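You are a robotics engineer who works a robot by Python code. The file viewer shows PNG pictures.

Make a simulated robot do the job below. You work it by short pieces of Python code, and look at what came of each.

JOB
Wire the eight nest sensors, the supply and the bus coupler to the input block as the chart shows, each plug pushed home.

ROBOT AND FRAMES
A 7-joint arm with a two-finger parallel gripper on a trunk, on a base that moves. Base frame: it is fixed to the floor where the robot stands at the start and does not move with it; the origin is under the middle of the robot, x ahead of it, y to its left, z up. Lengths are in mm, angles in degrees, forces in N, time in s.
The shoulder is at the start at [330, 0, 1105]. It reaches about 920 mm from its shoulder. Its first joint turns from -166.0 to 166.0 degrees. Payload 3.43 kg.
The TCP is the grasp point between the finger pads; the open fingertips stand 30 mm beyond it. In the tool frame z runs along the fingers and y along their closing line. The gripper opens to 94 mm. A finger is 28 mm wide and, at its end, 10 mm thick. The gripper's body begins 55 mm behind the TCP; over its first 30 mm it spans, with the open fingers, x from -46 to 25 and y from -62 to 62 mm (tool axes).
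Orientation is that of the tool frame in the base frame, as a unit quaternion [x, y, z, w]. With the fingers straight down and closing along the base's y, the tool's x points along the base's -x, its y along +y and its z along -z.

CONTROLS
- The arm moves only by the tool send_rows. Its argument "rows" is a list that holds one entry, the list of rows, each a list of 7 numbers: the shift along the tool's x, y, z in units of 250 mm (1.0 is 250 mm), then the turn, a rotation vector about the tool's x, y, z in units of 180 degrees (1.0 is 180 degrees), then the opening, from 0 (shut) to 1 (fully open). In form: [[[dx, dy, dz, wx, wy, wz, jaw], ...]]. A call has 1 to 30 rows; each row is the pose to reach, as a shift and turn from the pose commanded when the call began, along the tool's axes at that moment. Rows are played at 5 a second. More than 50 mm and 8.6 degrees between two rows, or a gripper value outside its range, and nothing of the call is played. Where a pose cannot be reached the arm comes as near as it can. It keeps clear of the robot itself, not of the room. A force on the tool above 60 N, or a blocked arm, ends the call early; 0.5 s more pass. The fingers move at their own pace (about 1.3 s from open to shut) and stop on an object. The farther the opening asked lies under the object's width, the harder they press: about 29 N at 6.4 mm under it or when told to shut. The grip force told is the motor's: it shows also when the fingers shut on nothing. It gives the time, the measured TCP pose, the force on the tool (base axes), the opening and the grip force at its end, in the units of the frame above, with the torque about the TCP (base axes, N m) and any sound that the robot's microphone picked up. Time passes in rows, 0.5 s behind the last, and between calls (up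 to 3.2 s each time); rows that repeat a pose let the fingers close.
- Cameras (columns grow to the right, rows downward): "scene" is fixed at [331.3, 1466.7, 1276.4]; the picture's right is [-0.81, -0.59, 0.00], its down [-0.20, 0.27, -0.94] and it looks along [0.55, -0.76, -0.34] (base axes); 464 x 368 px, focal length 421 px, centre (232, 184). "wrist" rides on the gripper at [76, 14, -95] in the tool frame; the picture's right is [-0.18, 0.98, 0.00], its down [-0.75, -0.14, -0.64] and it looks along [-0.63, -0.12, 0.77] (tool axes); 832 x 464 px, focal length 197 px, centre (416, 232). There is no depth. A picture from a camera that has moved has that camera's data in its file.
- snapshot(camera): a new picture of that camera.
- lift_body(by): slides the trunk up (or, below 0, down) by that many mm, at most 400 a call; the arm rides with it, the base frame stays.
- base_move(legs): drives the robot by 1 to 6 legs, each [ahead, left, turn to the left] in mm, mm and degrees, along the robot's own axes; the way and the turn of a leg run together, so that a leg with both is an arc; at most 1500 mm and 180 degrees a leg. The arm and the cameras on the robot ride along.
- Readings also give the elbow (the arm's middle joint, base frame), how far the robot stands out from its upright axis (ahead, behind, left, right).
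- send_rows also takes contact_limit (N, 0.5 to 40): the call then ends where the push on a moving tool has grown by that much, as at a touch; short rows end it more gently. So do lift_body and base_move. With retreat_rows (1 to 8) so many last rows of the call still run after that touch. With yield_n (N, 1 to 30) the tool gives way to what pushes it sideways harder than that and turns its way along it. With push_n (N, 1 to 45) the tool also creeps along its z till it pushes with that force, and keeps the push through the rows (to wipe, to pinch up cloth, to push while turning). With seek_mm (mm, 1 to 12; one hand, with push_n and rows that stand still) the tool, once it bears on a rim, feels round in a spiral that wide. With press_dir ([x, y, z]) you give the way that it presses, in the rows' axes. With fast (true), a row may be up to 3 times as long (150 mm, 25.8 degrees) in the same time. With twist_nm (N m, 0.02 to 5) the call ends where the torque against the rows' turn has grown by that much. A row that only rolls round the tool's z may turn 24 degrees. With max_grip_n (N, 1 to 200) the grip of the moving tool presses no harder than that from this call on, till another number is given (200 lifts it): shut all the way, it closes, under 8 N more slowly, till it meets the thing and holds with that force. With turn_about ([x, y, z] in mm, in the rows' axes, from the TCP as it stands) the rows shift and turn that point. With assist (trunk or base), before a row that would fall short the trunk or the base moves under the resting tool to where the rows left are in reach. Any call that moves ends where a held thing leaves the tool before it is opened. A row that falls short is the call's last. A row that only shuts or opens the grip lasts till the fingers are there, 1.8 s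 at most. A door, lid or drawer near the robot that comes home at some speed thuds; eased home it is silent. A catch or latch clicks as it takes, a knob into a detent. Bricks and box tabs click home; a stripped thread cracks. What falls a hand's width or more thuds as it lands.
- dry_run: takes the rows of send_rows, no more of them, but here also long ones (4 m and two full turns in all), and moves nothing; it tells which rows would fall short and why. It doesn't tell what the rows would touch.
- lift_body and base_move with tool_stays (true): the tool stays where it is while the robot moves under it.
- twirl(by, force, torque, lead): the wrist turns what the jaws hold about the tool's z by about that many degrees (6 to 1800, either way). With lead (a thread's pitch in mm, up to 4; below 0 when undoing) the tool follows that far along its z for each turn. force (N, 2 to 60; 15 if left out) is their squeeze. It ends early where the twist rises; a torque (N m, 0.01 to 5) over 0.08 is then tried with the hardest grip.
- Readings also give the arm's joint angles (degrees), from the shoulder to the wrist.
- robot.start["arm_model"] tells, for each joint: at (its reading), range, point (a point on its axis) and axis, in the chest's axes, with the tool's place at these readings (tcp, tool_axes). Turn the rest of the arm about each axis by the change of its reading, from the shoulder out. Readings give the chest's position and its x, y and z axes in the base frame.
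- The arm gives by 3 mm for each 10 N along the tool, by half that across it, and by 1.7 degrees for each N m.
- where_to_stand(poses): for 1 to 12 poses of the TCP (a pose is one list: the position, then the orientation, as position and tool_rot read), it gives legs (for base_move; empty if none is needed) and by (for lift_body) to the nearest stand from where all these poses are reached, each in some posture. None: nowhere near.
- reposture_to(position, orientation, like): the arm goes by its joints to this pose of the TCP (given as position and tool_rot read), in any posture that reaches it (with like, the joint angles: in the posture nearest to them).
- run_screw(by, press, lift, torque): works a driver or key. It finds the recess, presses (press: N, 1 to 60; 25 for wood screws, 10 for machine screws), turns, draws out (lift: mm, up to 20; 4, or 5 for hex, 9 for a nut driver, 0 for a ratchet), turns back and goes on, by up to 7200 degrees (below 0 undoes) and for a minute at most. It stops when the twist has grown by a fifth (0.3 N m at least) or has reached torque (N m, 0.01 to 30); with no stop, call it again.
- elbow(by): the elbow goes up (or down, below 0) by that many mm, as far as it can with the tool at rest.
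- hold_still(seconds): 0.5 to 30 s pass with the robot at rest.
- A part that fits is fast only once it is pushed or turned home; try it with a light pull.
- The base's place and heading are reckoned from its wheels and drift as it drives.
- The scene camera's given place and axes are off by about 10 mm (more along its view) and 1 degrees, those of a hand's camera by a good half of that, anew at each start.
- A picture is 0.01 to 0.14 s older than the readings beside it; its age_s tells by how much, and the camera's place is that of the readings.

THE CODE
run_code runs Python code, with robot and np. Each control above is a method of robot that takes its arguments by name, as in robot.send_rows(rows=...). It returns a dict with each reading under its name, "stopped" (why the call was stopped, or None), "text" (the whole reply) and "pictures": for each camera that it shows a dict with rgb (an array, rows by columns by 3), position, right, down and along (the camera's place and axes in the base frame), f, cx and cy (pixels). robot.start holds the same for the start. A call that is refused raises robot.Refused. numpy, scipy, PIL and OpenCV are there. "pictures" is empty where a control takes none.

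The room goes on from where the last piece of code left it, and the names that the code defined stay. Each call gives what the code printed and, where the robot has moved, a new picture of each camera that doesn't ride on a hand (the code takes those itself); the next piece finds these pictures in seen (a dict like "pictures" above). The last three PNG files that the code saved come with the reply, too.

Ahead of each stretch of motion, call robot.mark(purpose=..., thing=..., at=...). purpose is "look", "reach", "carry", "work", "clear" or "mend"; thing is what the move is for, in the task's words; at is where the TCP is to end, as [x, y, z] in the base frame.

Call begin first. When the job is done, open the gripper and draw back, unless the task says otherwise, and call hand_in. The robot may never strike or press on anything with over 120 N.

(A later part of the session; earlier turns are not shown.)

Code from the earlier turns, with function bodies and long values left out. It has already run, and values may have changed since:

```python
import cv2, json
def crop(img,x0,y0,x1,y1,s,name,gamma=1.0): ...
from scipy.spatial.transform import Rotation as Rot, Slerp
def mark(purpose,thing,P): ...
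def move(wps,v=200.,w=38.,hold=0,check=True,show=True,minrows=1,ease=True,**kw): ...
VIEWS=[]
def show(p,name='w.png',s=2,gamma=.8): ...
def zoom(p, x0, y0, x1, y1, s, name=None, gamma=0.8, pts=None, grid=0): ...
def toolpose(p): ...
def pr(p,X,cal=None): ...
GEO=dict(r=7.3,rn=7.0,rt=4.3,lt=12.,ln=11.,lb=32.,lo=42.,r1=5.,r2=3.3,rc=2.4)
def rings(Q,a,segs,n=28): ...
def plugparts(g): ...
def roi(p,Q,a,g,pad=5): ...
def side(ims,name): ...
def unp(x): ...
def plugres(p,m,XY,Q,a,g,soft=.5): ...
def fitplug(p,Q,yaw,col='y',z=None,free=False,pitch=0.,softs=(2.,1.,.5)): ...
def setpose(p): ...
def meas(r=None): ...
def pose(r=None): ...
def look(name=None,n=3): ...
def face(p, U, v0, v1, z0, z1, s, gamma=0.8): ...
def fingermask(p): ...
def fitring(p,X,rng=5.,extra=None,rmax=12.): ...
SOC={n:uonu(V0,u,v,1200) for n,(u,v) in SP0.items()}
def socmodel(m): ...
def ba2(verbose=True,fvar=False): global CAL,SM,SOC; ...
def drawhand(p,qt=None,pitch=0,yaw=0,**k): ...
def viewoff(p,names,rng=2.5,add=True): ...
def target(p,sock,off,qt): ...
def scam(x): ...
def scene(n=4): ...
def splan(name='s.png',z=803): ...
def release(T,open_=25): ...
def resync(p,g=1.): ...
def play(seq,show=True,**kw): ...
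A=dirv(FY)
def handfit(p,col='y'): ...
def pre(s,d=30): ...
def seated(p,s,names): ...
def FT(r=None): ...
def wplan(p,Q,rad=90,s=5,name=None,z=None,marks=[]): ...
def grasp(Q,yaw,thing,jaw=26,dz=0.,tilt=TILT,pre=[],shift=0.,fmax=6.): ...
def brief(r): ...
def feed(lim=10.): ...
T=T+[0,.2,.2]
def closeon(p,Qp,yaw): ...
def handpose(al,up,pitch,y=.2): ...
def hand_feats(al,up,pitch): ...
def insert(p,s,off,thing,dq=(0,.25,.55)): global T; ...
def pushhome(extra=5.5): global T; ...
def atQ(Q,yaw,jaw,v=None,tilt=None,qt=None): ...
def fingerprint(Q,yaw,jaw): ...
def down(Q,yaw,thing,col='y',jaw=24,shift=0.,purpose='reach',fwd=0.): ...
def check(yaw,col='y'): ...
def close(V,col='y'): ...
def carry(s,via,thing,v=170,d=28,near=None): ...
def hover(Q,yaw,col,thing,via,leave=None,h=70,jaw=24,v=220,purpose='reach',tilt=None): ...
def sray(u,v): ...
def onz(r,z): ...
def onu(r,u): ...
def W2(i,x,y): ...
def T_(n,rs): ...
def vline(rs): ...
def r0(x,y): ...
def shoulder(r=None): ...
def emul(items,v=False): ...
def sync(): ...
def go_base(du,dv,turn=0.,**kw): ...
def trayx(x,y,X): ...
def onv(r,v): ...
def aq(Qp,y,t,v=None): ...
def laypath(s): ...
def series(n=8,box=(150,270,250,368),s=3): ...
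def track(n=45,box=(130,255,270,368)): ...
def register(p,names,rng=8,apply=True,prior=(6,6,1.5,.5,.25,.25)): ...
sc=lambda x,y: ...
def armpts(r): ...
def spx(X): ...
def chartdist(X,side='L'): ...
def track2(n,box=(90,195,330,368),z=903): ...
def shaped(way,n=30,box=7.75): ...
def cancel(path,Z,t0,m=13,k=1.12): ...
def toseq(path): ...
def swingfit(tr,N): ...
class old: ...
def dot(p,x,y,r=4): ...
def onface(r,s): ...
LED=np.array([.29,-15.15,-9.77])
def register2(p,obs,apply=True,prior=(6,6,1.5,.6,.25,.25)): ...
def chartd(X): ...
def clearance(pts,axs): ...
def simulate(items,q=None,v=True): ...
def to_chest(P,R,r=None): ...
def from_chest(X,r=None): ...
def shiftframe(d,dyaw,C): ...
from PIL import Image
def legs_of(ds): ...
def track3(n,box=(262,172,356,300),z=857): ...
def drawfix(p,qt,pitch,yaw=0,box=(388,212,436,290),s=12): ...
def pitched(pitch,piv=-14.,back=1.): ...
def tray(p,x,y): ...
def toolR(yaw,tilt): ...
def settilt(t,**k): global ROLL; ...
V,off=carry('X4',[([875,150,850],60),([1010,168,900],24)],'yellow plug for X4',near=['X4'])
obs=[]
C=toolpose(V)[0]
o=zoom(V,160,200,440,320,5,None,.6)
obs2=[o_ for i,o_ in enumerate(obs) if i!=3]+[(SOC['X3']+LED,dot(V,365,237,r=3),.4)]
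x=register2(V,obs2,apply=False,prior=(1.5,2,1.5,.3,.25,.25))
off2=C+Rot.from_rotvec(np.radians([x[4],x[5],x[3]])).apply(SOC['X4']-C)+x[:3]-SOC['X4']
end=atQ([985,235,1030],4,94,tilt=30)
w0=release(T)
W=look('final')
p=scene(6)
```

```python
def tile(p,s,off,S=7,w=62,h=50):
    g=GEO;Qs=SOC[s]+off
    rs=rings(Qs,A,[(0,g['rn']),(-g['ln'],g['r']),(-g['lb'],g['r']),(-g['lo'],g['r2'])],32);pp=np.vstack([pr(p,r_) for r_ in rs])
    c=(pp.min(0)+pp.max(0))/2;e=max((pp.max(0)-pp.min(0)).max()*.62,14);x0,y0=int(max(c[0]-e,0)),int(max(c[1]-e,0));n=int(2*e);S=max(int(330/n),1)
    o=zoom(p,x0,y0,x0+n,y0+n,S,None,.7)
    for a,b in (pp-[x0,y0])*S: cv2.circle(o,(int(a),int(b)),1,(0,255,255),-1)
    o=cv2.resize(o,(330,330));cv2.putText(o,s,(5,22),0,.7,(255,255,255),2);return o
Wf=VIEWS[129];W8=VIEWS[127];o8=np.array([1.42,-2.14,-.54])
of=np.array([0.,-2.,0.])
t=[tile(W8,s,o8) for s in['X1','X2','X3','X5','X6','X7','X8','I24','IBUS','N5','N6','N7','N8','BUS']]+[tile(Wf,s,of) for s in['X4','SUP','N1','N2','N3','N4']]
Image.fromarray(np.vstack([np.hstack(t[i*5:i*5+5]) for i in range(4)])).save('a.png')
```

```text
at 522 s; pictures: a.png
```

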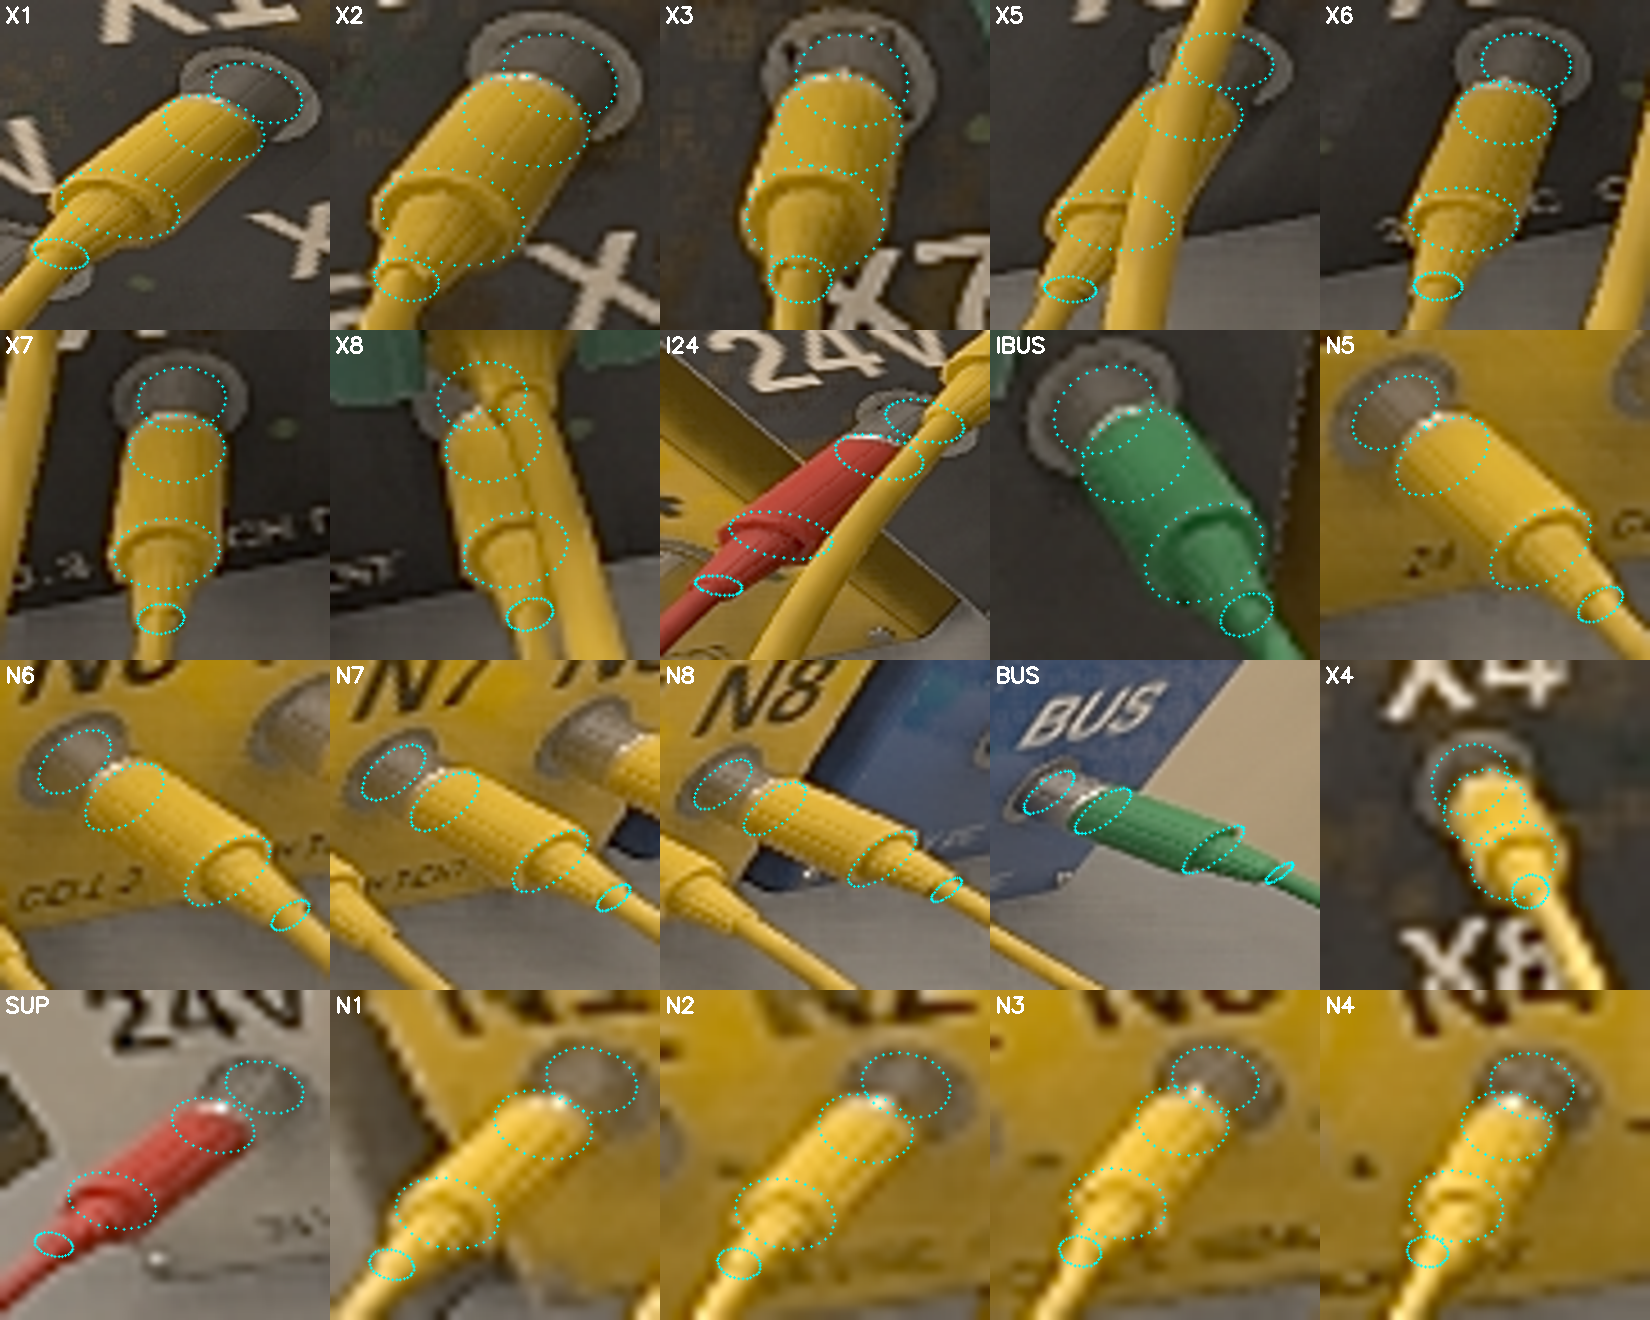

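Request:
hand_in()

```text
Handed in.
```

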